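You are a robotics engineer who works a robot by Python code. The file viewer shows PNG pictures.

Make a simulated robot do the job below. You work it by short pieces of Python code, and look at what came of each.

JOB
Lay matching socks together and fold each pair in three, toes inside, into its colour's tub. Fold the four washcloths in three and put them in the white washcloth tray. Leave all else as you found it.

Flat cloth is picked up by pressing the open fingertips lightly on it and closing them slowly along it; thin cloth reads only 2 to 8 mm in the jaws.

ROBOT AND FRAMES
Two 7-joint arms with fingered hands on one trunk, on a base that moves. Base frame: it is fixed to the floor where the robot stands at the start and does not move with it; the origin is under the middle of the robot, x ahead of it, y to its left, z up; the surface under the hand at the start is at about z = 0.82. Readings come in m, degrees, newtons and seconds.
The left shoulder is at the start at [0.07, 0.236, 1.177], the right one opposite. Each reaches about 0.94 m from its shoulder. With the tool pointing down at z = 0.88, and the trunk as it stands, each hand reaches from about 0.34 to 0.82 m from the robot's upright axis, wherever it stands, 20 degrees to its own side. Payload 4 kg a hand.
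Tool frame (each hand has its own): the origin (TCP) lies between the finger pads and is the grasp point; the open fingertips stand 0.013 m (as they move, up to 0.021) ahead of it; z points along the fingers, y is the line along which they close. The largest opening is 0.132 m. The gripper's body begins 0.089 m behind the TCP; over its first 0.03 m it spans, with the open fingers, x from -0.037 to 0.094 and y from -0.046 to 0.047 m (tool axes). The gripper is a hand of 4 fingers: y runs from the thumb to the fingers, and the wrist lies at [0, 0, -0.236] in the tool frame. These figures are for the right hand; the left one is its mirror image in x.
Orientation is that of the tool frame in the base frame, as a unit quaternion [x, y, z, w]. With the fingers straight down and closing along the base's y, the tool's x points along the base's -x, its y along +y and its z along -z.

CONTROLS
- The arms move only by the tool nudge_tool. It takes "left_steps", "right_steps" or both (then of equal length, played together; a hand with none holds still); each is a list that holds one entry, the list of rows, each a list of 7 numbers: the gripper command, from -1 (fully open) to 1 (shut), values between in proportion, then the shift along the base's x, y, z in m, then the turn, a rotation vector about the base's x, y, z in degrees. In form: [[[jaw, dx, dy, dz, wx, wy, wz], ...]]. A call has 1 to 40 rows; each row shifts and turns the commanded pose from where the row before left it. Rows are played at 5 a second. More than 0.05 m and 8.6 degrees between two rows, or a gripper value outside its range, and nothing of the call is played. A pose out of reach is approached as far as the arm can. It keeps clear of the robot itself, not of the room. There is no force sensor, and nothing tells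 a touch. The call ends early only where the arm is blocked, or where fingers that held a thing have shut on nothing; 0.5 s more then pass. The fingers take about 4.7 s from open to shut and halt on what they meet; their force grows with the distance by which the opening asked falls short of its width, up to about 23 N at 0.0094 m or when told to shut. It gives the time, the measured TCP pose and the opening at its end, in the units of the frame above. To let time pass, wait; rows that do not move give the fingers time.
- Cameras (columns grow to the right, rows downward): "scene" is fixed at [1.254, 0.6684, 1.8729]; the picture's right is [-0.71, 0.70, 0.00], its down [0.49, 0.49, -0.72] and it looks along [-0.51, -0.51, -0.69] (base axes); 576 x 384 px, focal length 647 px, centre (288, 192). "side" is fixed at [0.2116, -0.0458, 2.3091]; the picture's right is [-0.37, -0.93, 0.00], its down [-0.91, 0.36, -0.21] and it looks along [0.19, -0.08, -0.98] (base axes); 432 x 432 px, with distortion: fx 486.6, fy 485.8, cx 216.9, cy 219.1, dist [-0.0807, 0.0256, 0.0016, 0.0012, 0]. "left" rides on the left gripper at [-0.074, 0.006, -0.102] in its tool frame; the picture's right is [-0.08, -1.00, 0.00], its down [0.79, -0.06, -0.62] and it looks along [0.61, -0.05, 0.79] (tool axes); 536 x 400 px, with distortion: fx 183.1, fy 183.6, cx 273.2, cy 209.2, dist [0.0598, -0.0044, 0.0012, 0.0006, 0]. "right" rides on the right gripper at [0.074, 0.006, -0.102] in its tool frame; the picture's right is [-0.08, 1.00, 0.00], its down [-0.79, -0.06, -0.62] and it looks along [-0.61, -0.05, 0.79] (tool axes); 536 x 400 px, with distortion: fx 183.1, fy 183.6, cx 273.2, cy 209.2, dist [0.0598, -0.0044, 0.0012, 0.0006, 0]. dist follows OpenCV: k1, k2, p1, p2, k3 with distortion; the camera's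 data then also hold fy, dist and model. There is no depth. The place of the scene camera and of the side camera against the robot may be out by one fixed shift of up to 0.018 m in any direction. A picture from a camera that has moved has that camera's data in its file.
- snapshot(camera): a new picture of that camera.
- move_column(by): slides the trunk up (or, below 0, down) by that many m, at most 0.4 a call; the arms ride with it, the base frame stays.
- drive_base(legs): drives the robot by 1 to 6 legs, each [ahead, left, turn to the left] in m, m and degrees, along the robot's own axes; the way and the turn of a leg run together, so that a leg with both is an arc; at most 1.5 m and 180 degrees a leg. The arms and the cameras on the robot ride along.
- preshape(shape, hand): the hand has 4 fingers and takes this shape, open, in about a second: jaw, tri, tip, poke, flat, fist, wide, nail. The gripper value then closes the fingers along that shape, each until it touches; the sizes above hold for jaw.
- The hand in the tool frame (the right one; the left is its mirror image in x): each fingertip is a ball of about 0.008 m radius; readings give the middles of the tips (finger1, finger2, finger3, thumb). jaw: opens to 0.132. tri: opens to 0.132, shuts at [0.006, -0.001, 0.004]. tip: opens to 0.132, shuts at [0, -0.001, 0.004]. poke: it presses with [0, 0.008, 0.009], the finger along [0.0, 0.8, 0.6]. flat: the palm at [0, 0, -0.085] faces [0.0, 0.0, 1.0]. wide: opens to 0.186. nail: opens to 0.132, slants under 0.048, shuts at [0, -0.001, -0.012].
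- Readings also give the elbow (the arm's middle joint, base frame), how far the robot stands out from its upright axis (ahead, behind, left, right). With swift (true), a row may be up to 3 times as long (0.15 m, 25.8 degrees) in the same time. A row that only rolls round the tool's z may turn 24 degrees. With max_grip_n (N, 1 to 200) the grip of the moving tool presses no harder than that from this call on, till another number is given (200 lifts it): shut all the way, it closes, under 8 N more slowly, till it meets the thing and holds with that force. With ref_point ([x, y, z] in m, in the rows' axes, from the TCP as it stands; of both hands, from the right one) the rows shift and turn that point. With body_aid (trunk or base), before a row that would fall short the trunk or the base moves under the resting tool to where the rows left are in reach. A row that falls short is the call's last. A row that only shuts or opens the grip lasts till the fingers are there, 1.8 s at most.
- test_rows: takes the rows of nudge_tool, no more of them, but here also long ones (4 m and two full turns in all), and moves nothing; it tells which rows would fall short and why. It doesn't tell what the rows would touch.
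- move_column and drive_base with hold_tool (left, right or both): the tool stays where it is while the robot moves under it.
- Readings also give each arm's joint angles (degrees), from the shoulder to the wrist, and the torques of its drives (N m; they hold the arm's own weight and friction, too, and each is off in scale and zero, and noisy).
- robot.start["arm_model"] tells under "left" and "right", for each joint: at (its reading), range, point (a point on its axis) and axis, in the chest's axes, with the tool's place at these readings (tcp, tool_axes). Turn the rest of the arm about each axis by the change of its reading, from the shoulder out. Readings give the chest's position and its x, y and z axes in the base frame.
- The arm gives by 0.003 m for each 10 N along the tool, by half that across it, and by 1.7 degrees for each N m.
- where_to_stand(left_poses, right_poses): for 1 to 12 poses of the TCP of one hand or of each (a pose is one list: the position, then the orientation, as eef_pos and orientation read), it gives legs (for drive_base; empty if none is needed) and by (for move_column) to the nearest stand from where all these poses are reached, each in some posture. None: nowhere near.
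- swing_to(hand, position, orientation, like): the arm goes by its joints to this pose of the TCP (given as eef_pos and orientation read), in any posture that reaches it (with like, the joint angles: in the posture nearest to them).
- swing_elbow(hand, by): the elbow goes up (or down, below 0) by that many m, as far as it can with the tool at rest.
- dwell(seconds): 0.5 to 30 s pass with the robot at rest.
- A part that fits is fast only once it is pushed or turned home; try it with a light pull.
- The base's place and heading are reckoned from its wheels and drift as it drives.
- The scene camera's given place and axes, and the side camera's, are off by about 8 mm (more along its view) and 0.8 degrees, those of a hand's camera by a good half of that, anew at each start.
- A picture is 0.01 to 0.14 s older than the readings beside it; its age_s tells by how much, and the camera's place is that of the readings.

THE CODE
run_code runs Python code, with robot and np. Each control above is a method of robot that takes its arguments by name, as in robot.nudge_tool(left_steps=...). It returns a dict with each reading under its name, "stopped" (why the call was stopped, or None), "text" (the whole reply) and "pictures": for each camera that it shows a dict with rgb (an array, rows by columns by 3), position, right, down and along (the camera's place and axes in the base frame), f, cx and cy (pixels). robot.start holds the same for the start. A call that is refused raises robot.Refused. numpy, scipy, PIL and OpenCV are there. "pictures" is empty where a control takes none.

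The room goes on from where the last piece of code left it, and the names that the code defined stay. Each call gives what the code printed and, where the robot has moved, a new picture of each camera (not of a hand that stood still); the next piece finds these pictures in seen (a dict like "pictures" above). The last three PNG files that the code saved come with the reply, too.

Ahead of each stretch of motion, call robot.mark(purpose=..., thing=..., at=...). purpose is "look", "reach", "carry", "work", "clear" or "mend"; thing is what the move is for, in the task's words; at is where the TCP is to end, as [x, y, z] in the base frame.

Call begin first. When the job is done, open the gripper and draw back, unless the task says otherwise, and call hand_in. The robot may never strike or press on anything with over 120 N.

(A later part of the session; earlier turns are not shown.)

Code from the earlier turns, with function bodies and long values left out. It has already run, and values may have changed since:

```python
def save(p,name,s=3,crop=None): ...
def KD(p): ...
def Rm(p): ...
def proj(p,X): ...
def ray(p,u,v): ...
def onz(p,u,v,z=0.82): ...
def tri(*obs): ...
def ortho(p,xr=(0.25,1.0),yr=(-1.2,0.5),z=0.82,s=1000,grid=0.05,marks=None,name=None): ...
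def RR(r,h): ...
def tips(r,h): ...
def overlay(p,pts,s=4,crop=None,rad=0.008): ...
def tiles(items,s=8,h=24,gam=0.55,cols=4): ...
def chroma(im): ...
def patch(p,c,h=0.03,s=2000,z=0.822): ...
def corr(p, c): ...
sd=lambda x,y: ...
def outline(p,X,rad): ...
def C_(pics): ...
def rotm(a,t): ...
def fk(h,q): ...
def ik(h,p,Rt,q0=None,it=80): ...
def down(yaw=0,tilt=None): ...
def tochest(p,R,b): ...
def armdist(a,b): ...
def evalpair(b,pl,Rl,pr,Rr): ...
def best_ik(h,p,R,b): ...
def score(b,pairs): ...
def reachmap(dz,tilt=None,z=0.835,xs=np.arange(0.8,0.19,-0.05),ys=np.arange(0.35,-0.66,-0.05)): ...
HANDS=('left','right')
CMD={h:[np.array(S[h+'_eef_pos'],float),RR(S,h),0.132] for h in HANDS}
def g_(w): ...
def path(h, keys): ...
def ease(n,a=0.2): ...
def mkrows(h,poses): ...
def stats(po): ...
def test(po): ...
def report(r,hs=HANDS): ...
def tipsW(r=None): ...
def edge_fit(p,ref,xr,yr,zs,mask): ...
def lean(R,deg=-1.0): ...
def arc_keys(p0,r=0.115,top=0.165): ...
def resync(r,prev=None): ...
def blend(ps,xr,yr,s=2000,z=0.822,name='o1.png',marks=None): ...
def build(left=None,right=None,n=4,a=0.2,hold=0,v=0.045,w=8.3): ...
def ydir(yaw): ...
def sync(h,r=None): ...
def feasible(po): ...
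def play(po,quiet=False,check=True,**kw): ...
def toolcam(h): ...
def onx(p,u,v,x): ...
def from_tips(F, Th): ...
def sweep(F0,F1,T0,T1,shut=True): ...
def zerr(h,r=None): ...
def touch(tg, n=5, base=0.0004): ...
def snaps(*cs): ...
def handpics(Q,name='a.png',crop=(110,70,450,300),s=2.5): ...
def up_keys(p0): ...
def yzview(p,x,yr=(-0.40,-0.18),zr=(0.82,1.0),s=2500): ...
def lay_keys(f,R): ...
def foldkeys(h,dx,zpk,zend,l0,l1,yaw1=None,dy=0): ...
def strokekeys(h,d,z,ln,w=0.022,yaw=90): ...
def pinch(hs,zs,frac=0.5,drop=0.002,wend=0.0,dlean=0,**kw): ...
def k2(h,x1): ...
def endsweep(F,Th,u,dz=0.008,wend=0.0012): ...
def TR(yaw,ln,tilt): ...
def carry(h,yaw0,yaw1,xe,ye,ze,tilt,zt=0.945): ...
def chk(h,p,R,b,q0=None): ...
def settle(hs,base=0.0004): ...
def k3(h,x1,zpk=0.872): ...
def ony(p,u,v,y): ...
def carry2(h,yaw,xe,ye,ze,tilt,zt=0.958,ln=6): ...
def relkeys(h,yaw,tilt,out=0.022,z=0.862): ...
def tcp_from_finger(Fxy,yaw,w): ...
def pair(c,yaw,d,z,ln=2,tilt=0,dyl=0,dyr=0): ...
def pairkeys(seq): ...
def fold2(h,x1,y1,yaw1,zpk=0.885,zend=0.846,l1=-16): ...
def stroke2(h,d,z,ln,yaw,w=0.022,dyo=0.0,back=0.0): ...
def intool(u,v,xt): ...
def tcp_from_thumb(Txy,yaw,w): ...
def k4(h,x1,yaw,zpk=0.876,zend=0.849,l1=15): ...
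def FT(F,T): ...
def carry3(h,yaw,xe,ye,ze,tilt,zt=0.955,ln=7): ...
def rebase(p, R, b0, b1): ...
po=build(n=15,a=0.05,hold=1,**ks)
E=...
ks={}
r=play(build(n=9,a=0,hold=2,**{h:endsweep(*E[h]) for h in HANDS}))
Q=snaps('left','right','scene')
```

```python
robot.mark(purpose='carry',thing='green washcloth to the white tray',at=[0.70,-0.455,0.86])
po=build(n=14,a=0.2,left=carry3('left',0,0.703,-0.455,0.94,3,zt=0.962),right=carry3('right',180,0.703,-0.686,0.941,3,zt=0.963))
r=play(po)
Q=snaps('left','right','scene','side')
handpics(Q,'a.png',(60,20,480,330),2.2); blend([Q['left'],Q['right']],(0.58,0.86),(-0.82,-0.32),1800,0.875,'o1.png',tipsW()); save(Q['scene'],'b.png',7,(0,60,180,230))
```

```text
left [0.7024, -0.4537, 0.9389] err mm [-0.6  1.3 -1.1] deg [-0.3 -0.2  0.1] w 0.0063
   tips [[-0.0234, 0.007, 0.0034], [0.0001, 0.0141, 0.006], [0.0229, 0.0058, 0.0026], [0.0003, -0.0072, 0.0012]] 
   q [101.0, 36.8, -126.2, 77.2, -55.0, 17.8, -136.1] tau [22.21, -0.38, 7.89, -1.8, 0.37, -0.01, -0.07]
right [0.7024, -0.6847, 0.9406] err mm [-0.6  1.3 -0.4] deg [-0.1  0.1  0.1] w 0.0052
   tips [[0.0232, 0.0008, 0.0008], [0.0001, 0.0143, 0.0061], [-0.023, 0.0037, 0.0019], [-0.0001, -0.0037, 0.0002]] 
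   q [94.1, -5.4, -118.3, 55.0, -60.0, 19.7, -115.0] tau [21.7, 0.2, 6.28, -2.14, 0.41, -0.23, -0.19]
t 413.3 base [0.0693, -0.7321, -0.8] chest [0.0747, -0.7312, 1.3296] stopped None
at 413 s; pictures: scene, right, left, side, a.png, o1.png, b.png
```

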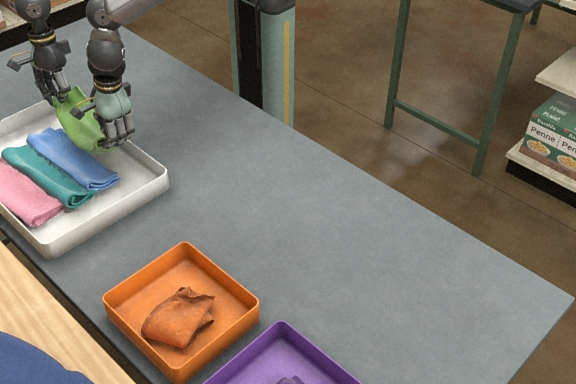

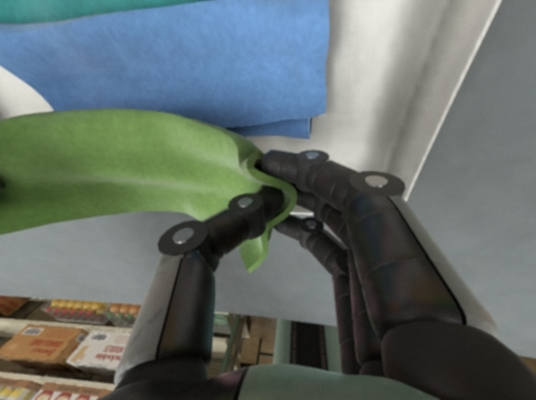

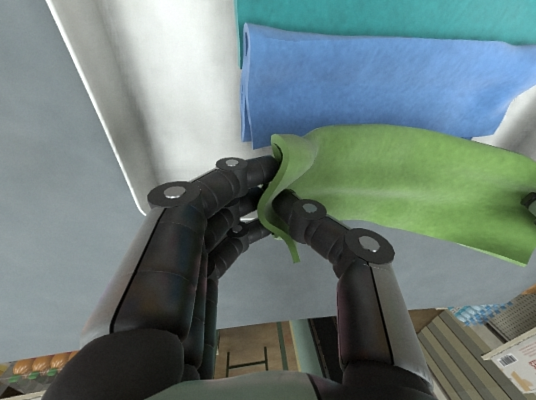

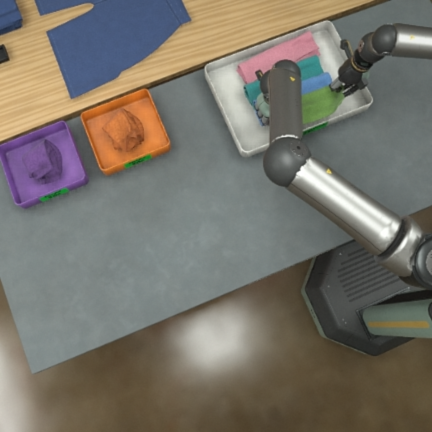

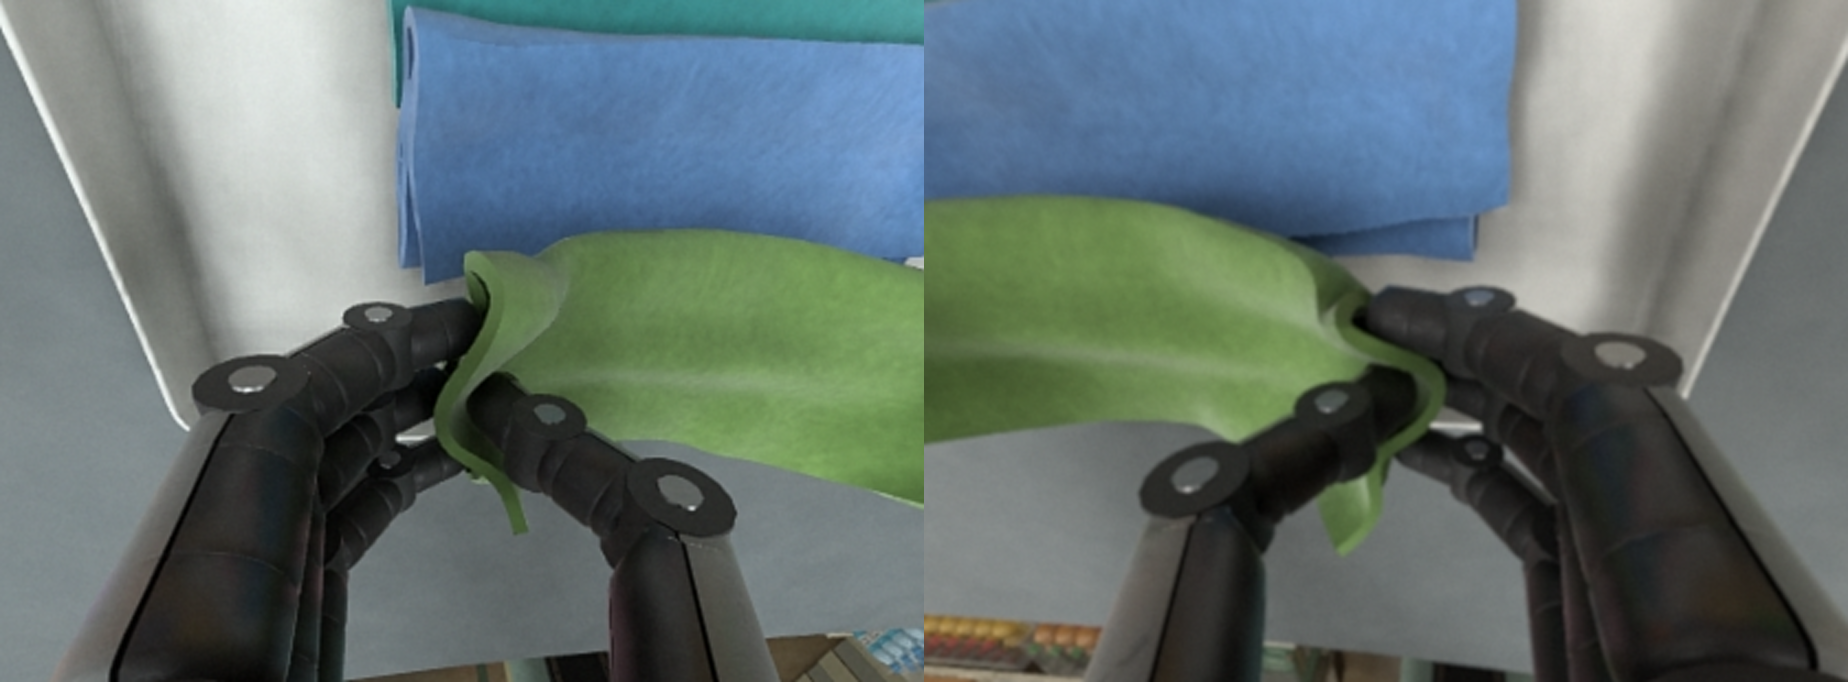

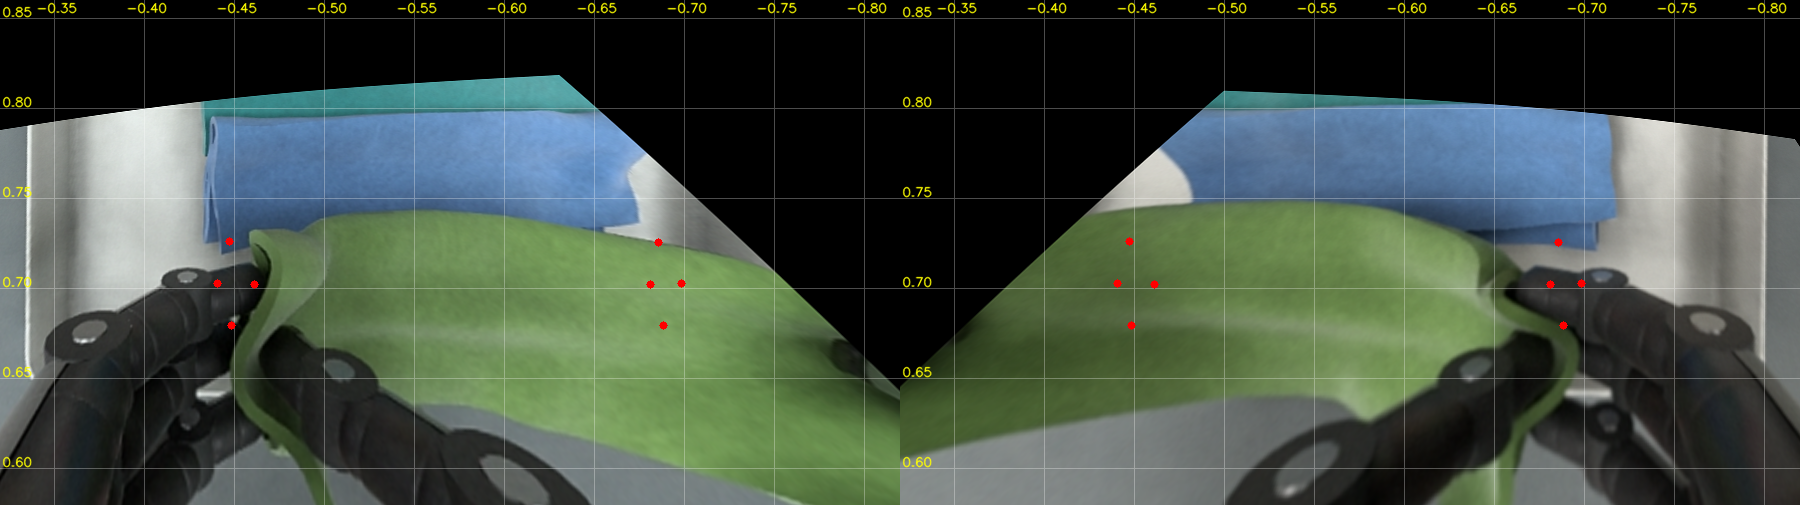

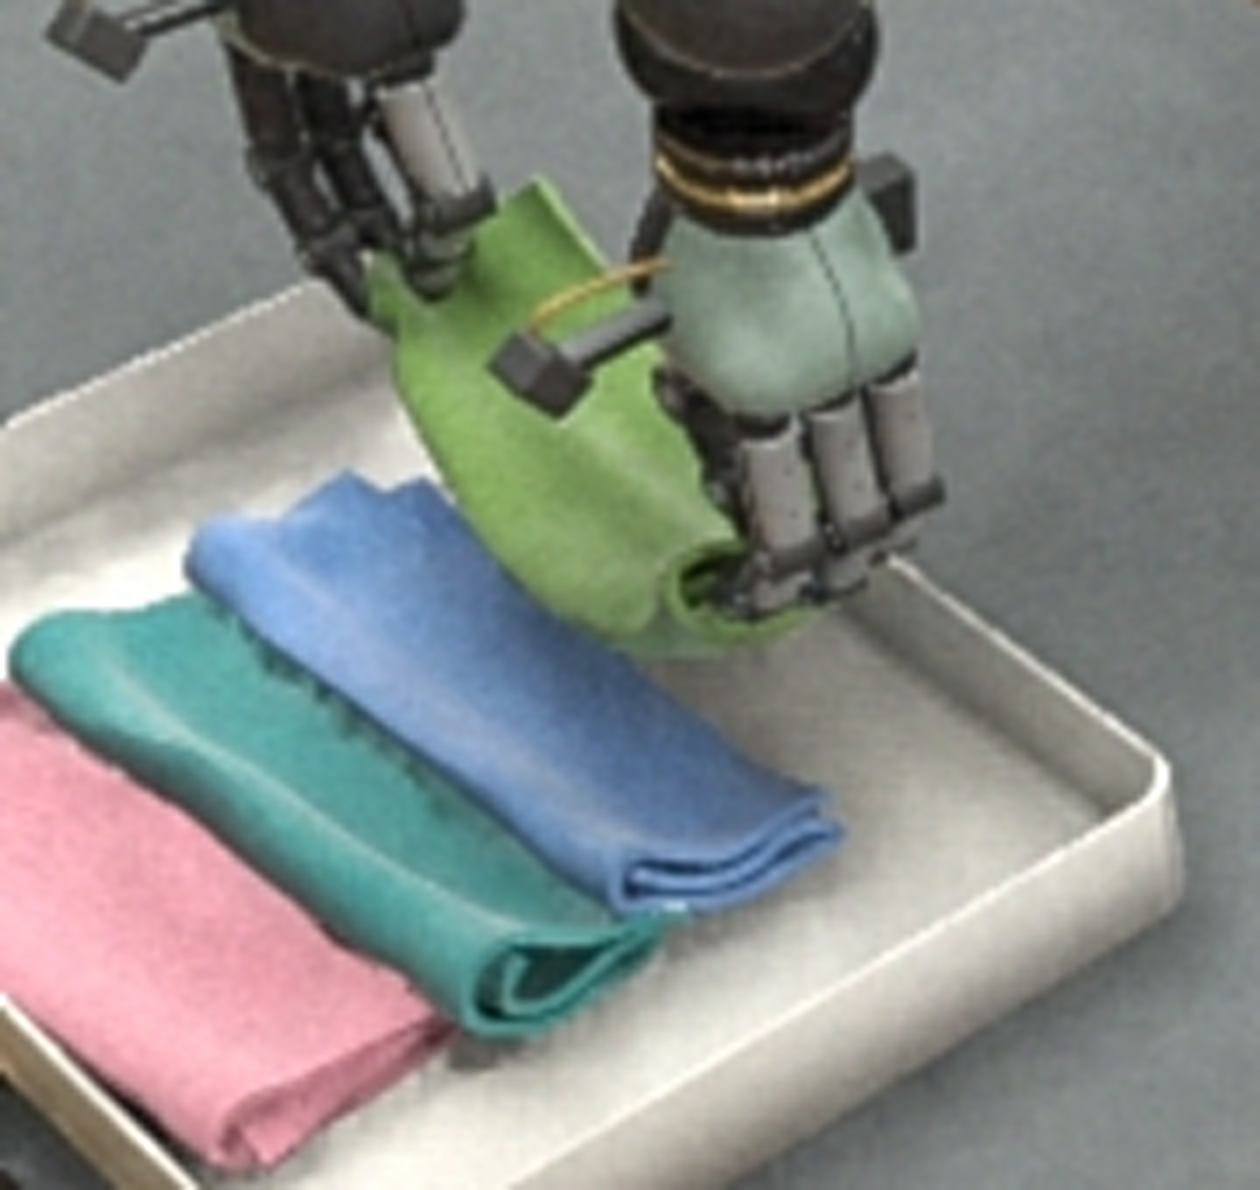

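```python
po=build(n=6,a=0.2,left=[(0.6,[0.707,-0.455,0.885],TR(0,6,5),None),(1,[0.703,-0.455,0.863],TR(0,6,5),None)],right=[(0.6,[0.708,-0.686,0.886],TR(180,6,5),None),(1,[0.705,-0.686,0.864],TR(180,6,5),None)])
r=play(po,quiet=True)
robot.mark(purpose='clear',thing='green washcloth in the white tray',at=[0.703,-0.427,0.863])
r=play(build(n=10,a=0.1,hold=1,left=relkeys('left',0,5,0.028,0.860),right=relkeys('right',180,5,0.026,0.861)))
Q=snaps('left','right','scene')
handpics(Q,'a.png',(60,20,480,330),2.2); blend([Q['left'],Q['right']],(0.58,0.86),(-0.82,-0.32),1800,0.84,'o1.png',tipsW())
```

```text
left [0.7026, -0.4262, 0.8614] err mm [-0.4  0.8 -0.6] deg [-0.3 -0.  -0. ] w 0.0445
   tips [[-0.0239, 0.0305, 0.0048], [-0.0003, 0.0315, 0.005], [0.023, 0.0303, 0.0047], [0.0001, -0.0313, 0.004]] 
   q [92.2, 35.4, -126.5, 72.0, -51.1, 10.3, -138.6] tau [21.75, -0.12, 7.05, -1.96, 0.38, 0.03, -0.14]
right [0.7053, -0.711, 0.8629] err mm [ 0.3  1.  -0.1] deg [ 0.1  0.2 -0.1] w 0.0445
   tips [[0.0231, 0.0302, 0.0058], [-0.0006, 0.0298, 0.0052], [-0.0226, 0.031, 0.005], [0.0005, -0.0319, 0.0044]] 
   q [87.0, -8.4, -124.6, 48.7, -56.7, 15.8, -116.3] tau [20.84, -1.58, 5.21, -2.45, 0.24, -0.23, -0.19]
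t 418.0 base [0.0693, -0.7321, -0.8] chest [0.0747, -0.7312, 1.3279] stopped None
at 418 s; pictures: scene, right, left, side, a.png, o1.png
```

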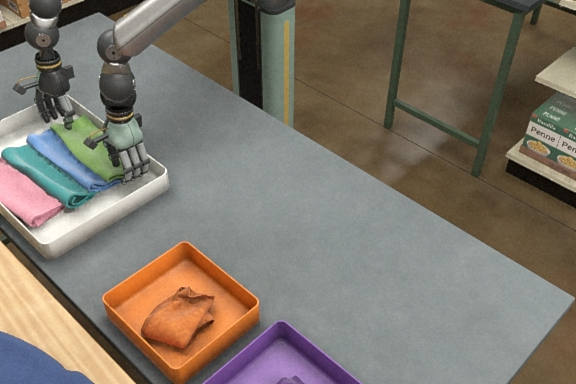

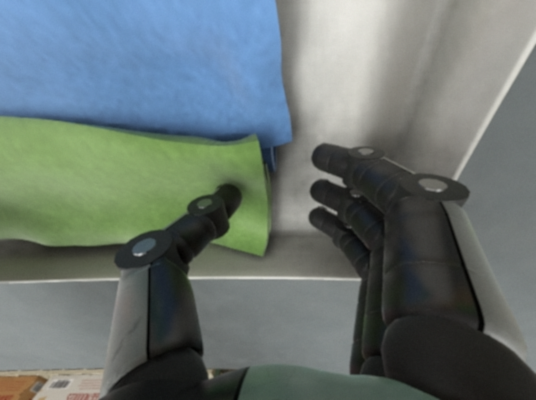

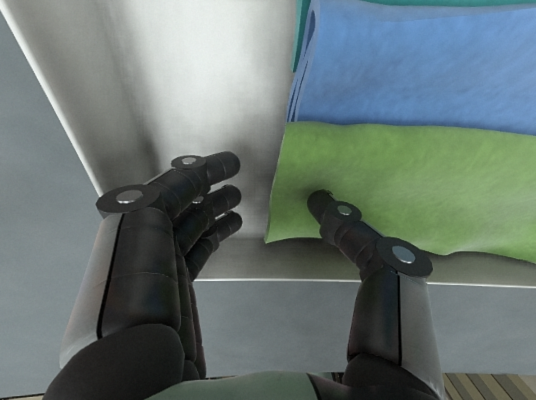

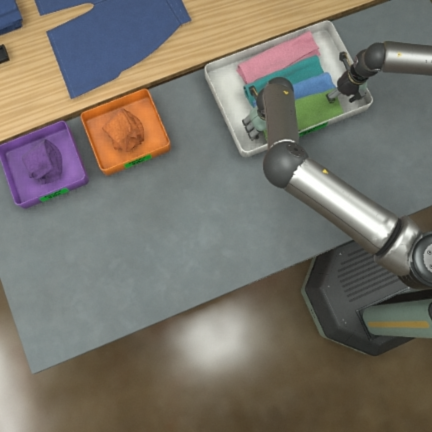

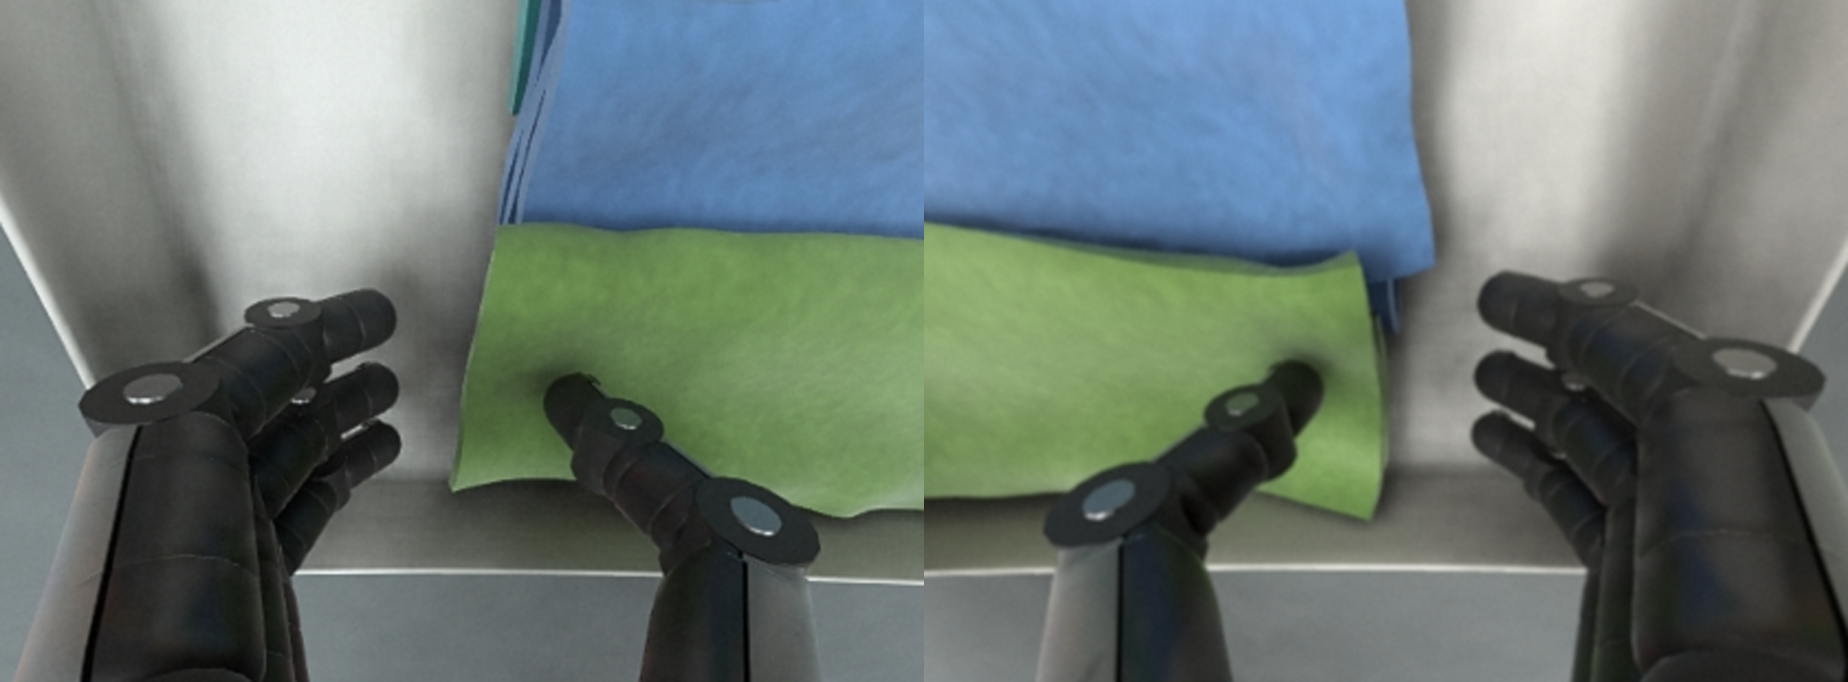

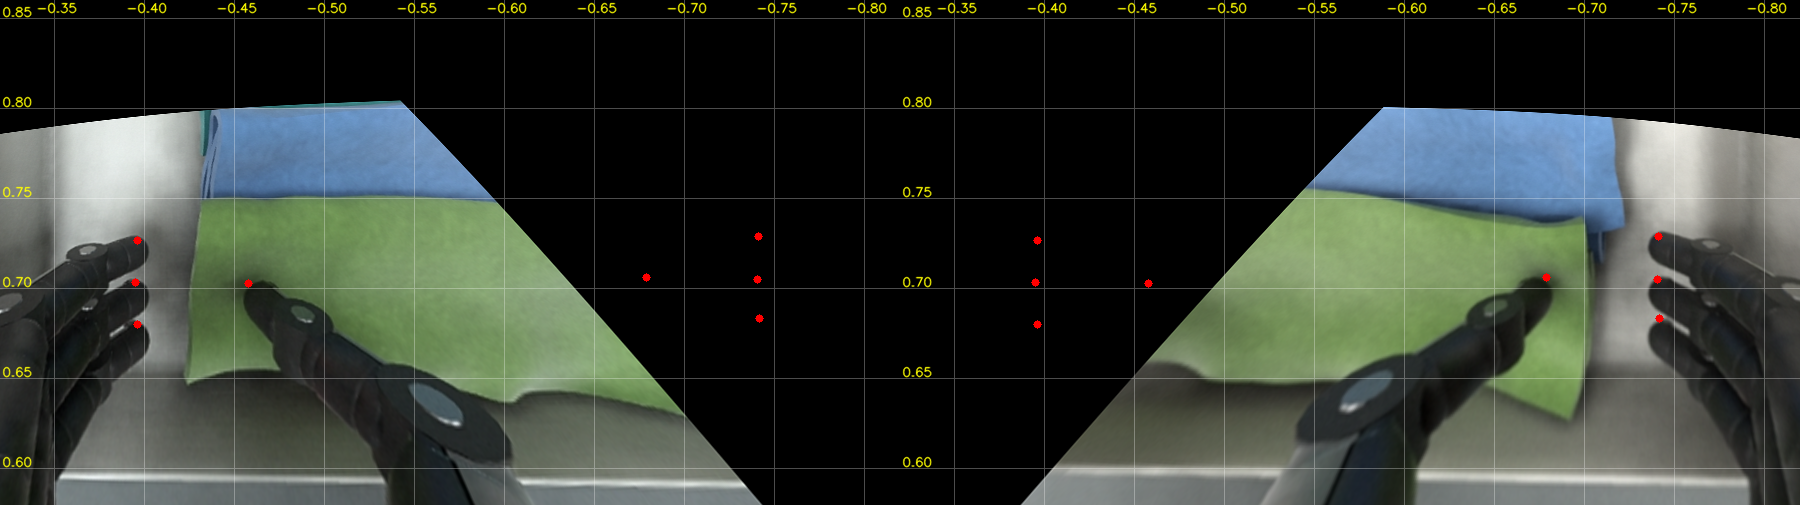

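```python
robot.mark(purpose='clear',thing='white washcloth tray',at=[0.42,-0.52,1.02])
L=[(0.3,CMD['left'][0]+[0,0,0.075],TR(0,2,5),0.055),(1,[0.42,-0.53,1.03],TR(15,0,8),0.132)]
Rr=[(0.3,CMD['right'][0]+[0,0,0.075],TR(180,2,5),0.055),(1,[0.42,-0.92,1.03],TR(165,0,8),0.132)]
r=play(build(n=15,a=0.15,left=L,right=Rr))
Q=snaps('left','right','scene','side'); QF=Q
save(Q['scene'],'a.png',7,(0,85,180,260)); save(Q['side'],'b.png',7,(195,10,385,170)); save(Q['side'],'c.png',8,(0,80,180,215))
```

```text
left hand would fall short: row 20, 21 (row 20: joint 4, 5 at its end (1 is at the shoulder); short by 0.016 m and 0.0 degrees; the last pose is in reach with the trunk moved by 0.1 m; with body_aid the robot looks for a place from which the rows are in reach)
right hand would fall short: row 20, 21 (row 20: joint 4, 5 at its end (1 is at the shoulder); short by 0.005 m and 0.0 degrees; the last pose is in reach with the trunk moved by 0.05 m; with body_aid the robot looks for a place from which the rows are in reach)
left fingertips at the last pose, as now bent (base frame): [[0.434, -0.494, 1.026], [0.412, -0.5, 1.023], [0.391, -0.507, 1.02], [0.428, -0.56, 1.027]]
right fingertips at the last pose, as now bent (base frame): [[0.435, -0.954, 1.027], [0.413, -0.948, 1.024], [0.391, -0.943, 1.021], [0.429, -0.888, 1.027]]
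Traceback (most recent call last):
  File "code140", line 4, in <module>
    r=play(build(n=15,a=0.15,left=L,right=Rr))
  File "code29", line 9, in play
    if check and not feasible(po): raise RuntimeError('not in reach')
                                   ^^^^^^^^^^^^^^^^^^^^^^^^^^^^^^^^^^
RuntimeError: not in reach
at 418 s; pictures: scene, side
```

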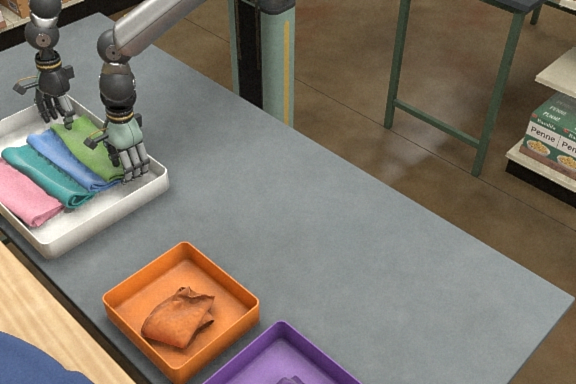

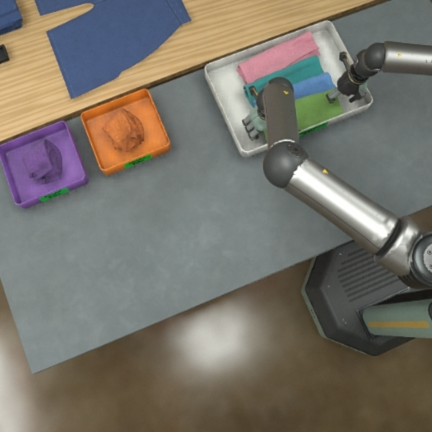

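```python
L=[(0.33,CMD['left'][0]+[0,0,0.075],TR(0,2,5),0.06),(1,[0.46,-0.56,0.98],TR(10,0,0),0.132)]
Rr=[(0.33,CMD['right'][0]+[0,0,0.075],TR(180,2,5),0.06),(1,[0.46,-0.90,0.98],TR(170,0,0),0.132)]
r=play(build(n=15,a=0.15,left=L,right=Rr))
Q=snaps('left','right','scene','side'); QF=Q
save(Q['scene'],'a.png',7,(0,85,180,260)); save(Q['side'],'b.png',7,(195,10,385,170)); save(Q['side'],'c.png',8,(0,80,180,215))
```

```text
left [0.4596, -0.5593, 0.9793] err mm [-0.4  0.7 -0.7] deg [-0.2 -0.5  0.2] w 0.132
   tips [[-0.0232, 0.0746, 0.0054], [0.0006, 0.0754, 0.0067], [0.0226, 0.075, 0.0052], [-0.0004, -0.0756, 0.0043]] 
   q [105.5, 40.9, -116.4, 131.3, -70.1, -2.1, -81.7] tau [15.43, -1.39, 7.12, 0.37, 0.2, -0.07, -0.03]
right [0.4602, -0.8986, 0.9799] err mm [ 0.2  1.4 -0.1] deg [ 0.1 -0.2 -0.1] w 0.132
   tips [[0.023, 0.0743, 0.0065], [0.0, 0.0743, 0.0063], [-0.0224, 0.075, 0.0051], [0.0004, -0.0751, 0.003]] 
   q [104.5, 37.7, -114.7, 129.5, -70.6, -1.3, -81.5] tau [15.04, -1.87, 7.42, 0.17, 0.07, -0.19, -0.1]
t 422.8 base [0.0693, -0.7321, -0.8] chest [0.0732, -0.7329, 1.3291] stopped None
at 423 s; pictures: scene, right, left, side, a.png, b.png, c.png
```

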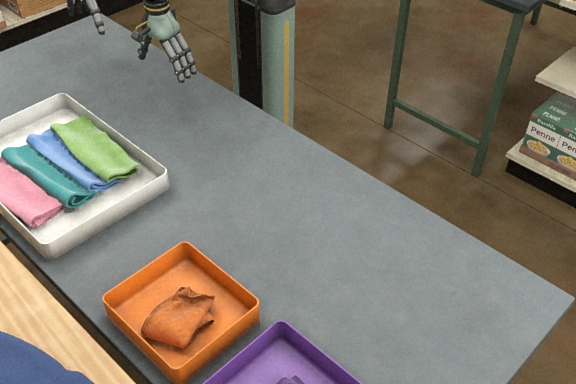

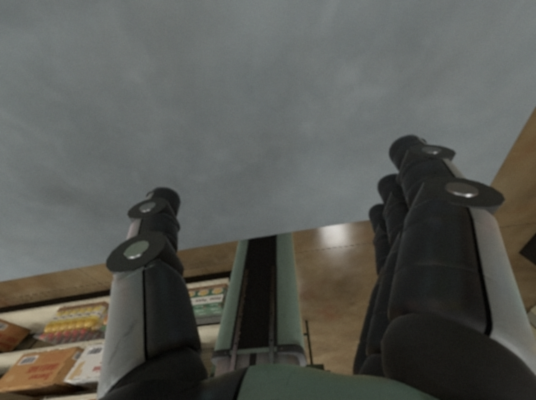

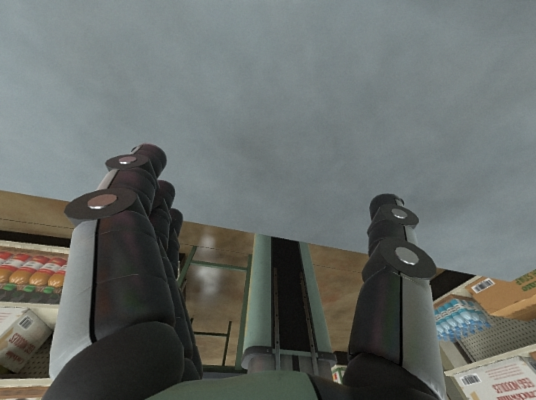

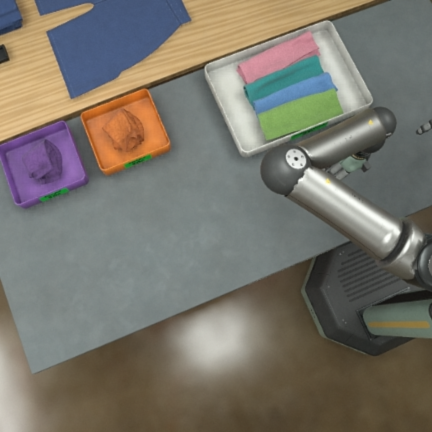

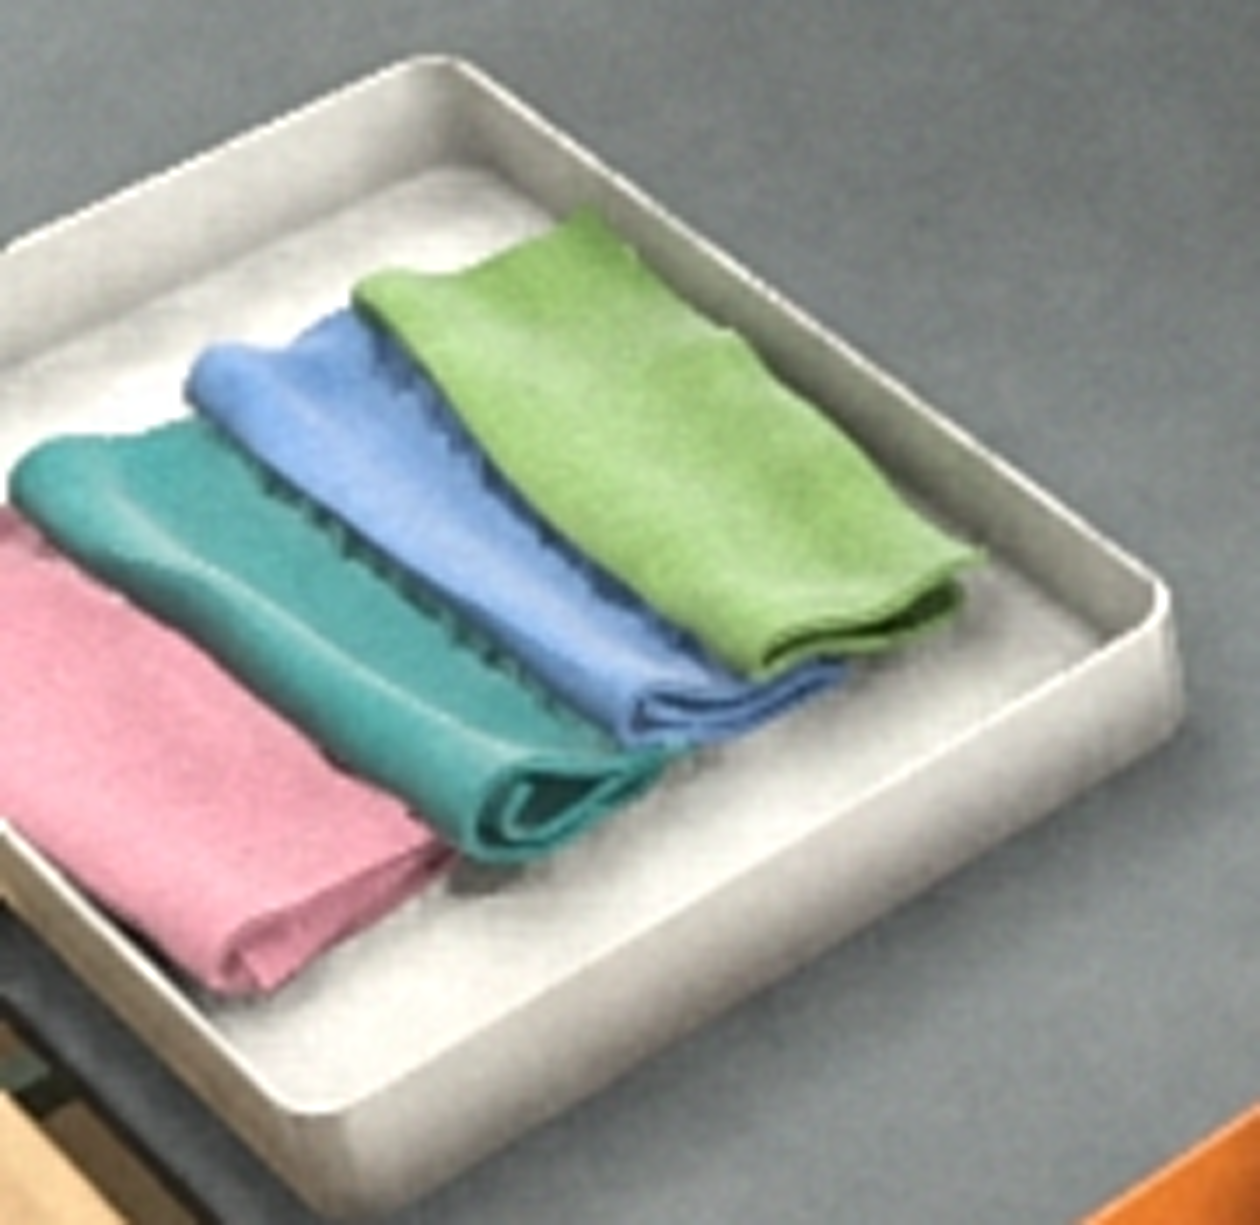

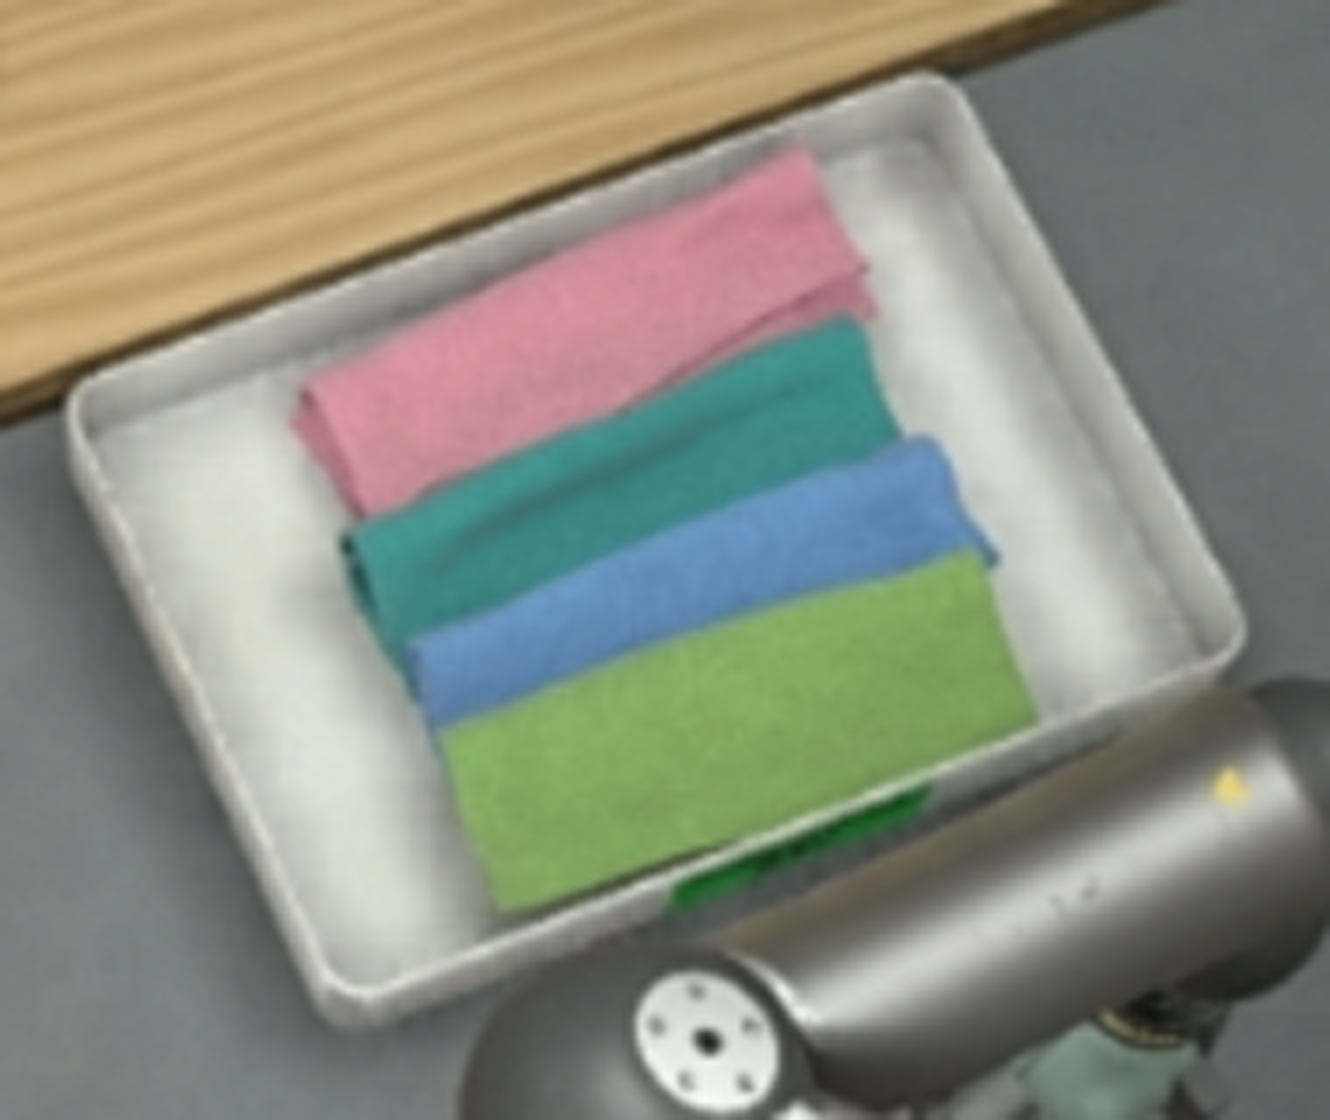

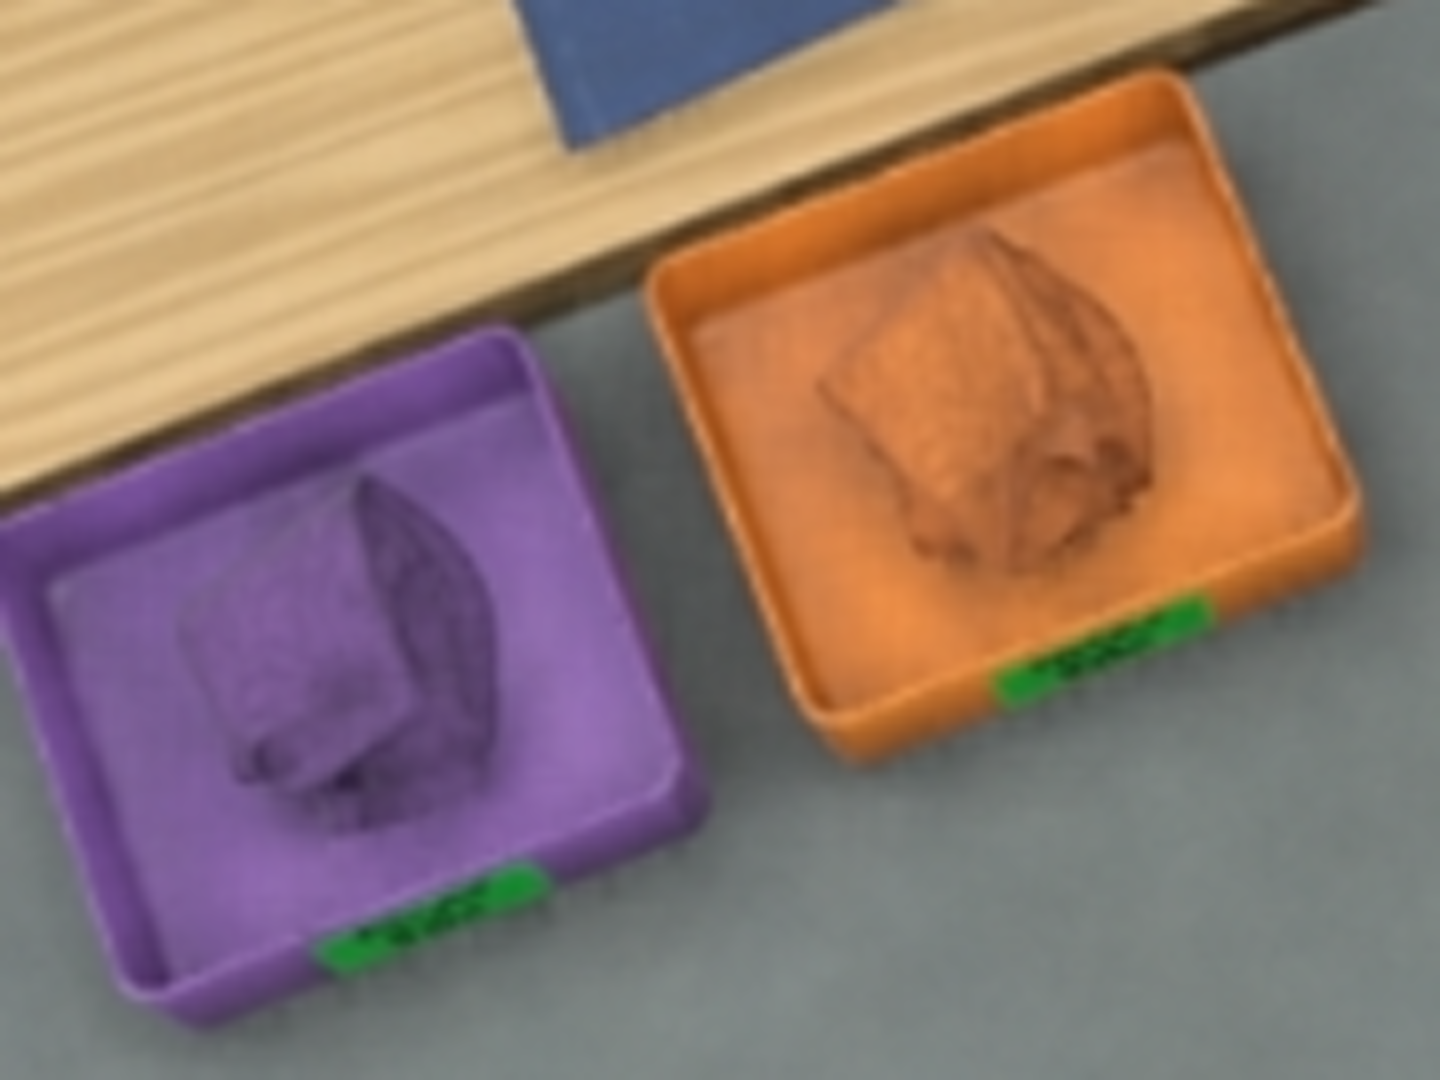

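```python
S0=robot.start['pictures']
for k,nm in (('side','a.png'),('scene','b.png')):
    a=S0[k]['rgb'];b=QF[k]['rgb']; m=((a.astype(float)+b)/2).astype(np.uint8)
    im=np.hstack([a,b,m]) if k=='side' else np.hstack([a,m])
    save(im,nm,1.5)
```

```text
at 423 s; pictures: a.png, b.png
```

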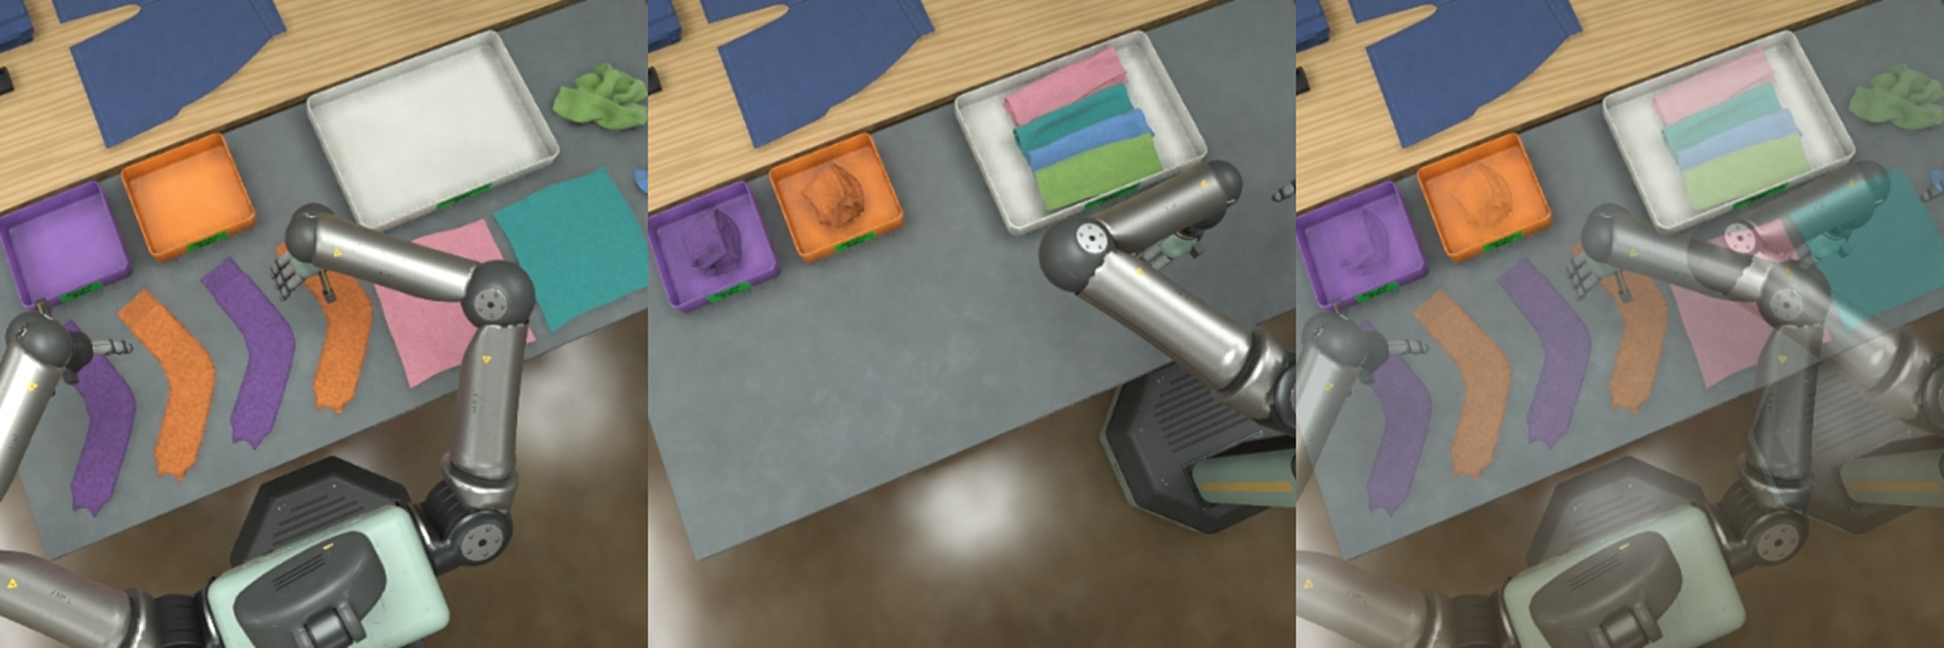

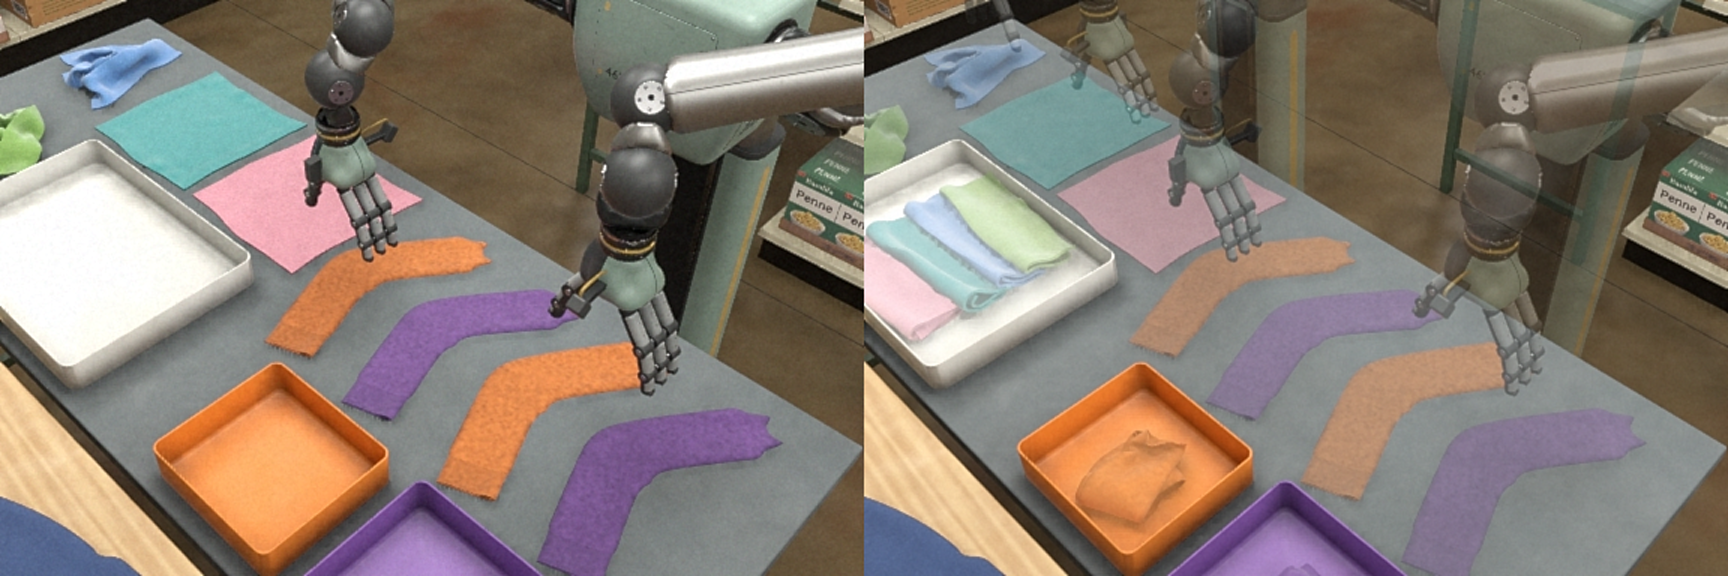

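Request:
hand_in()

```text
Handed in.
```

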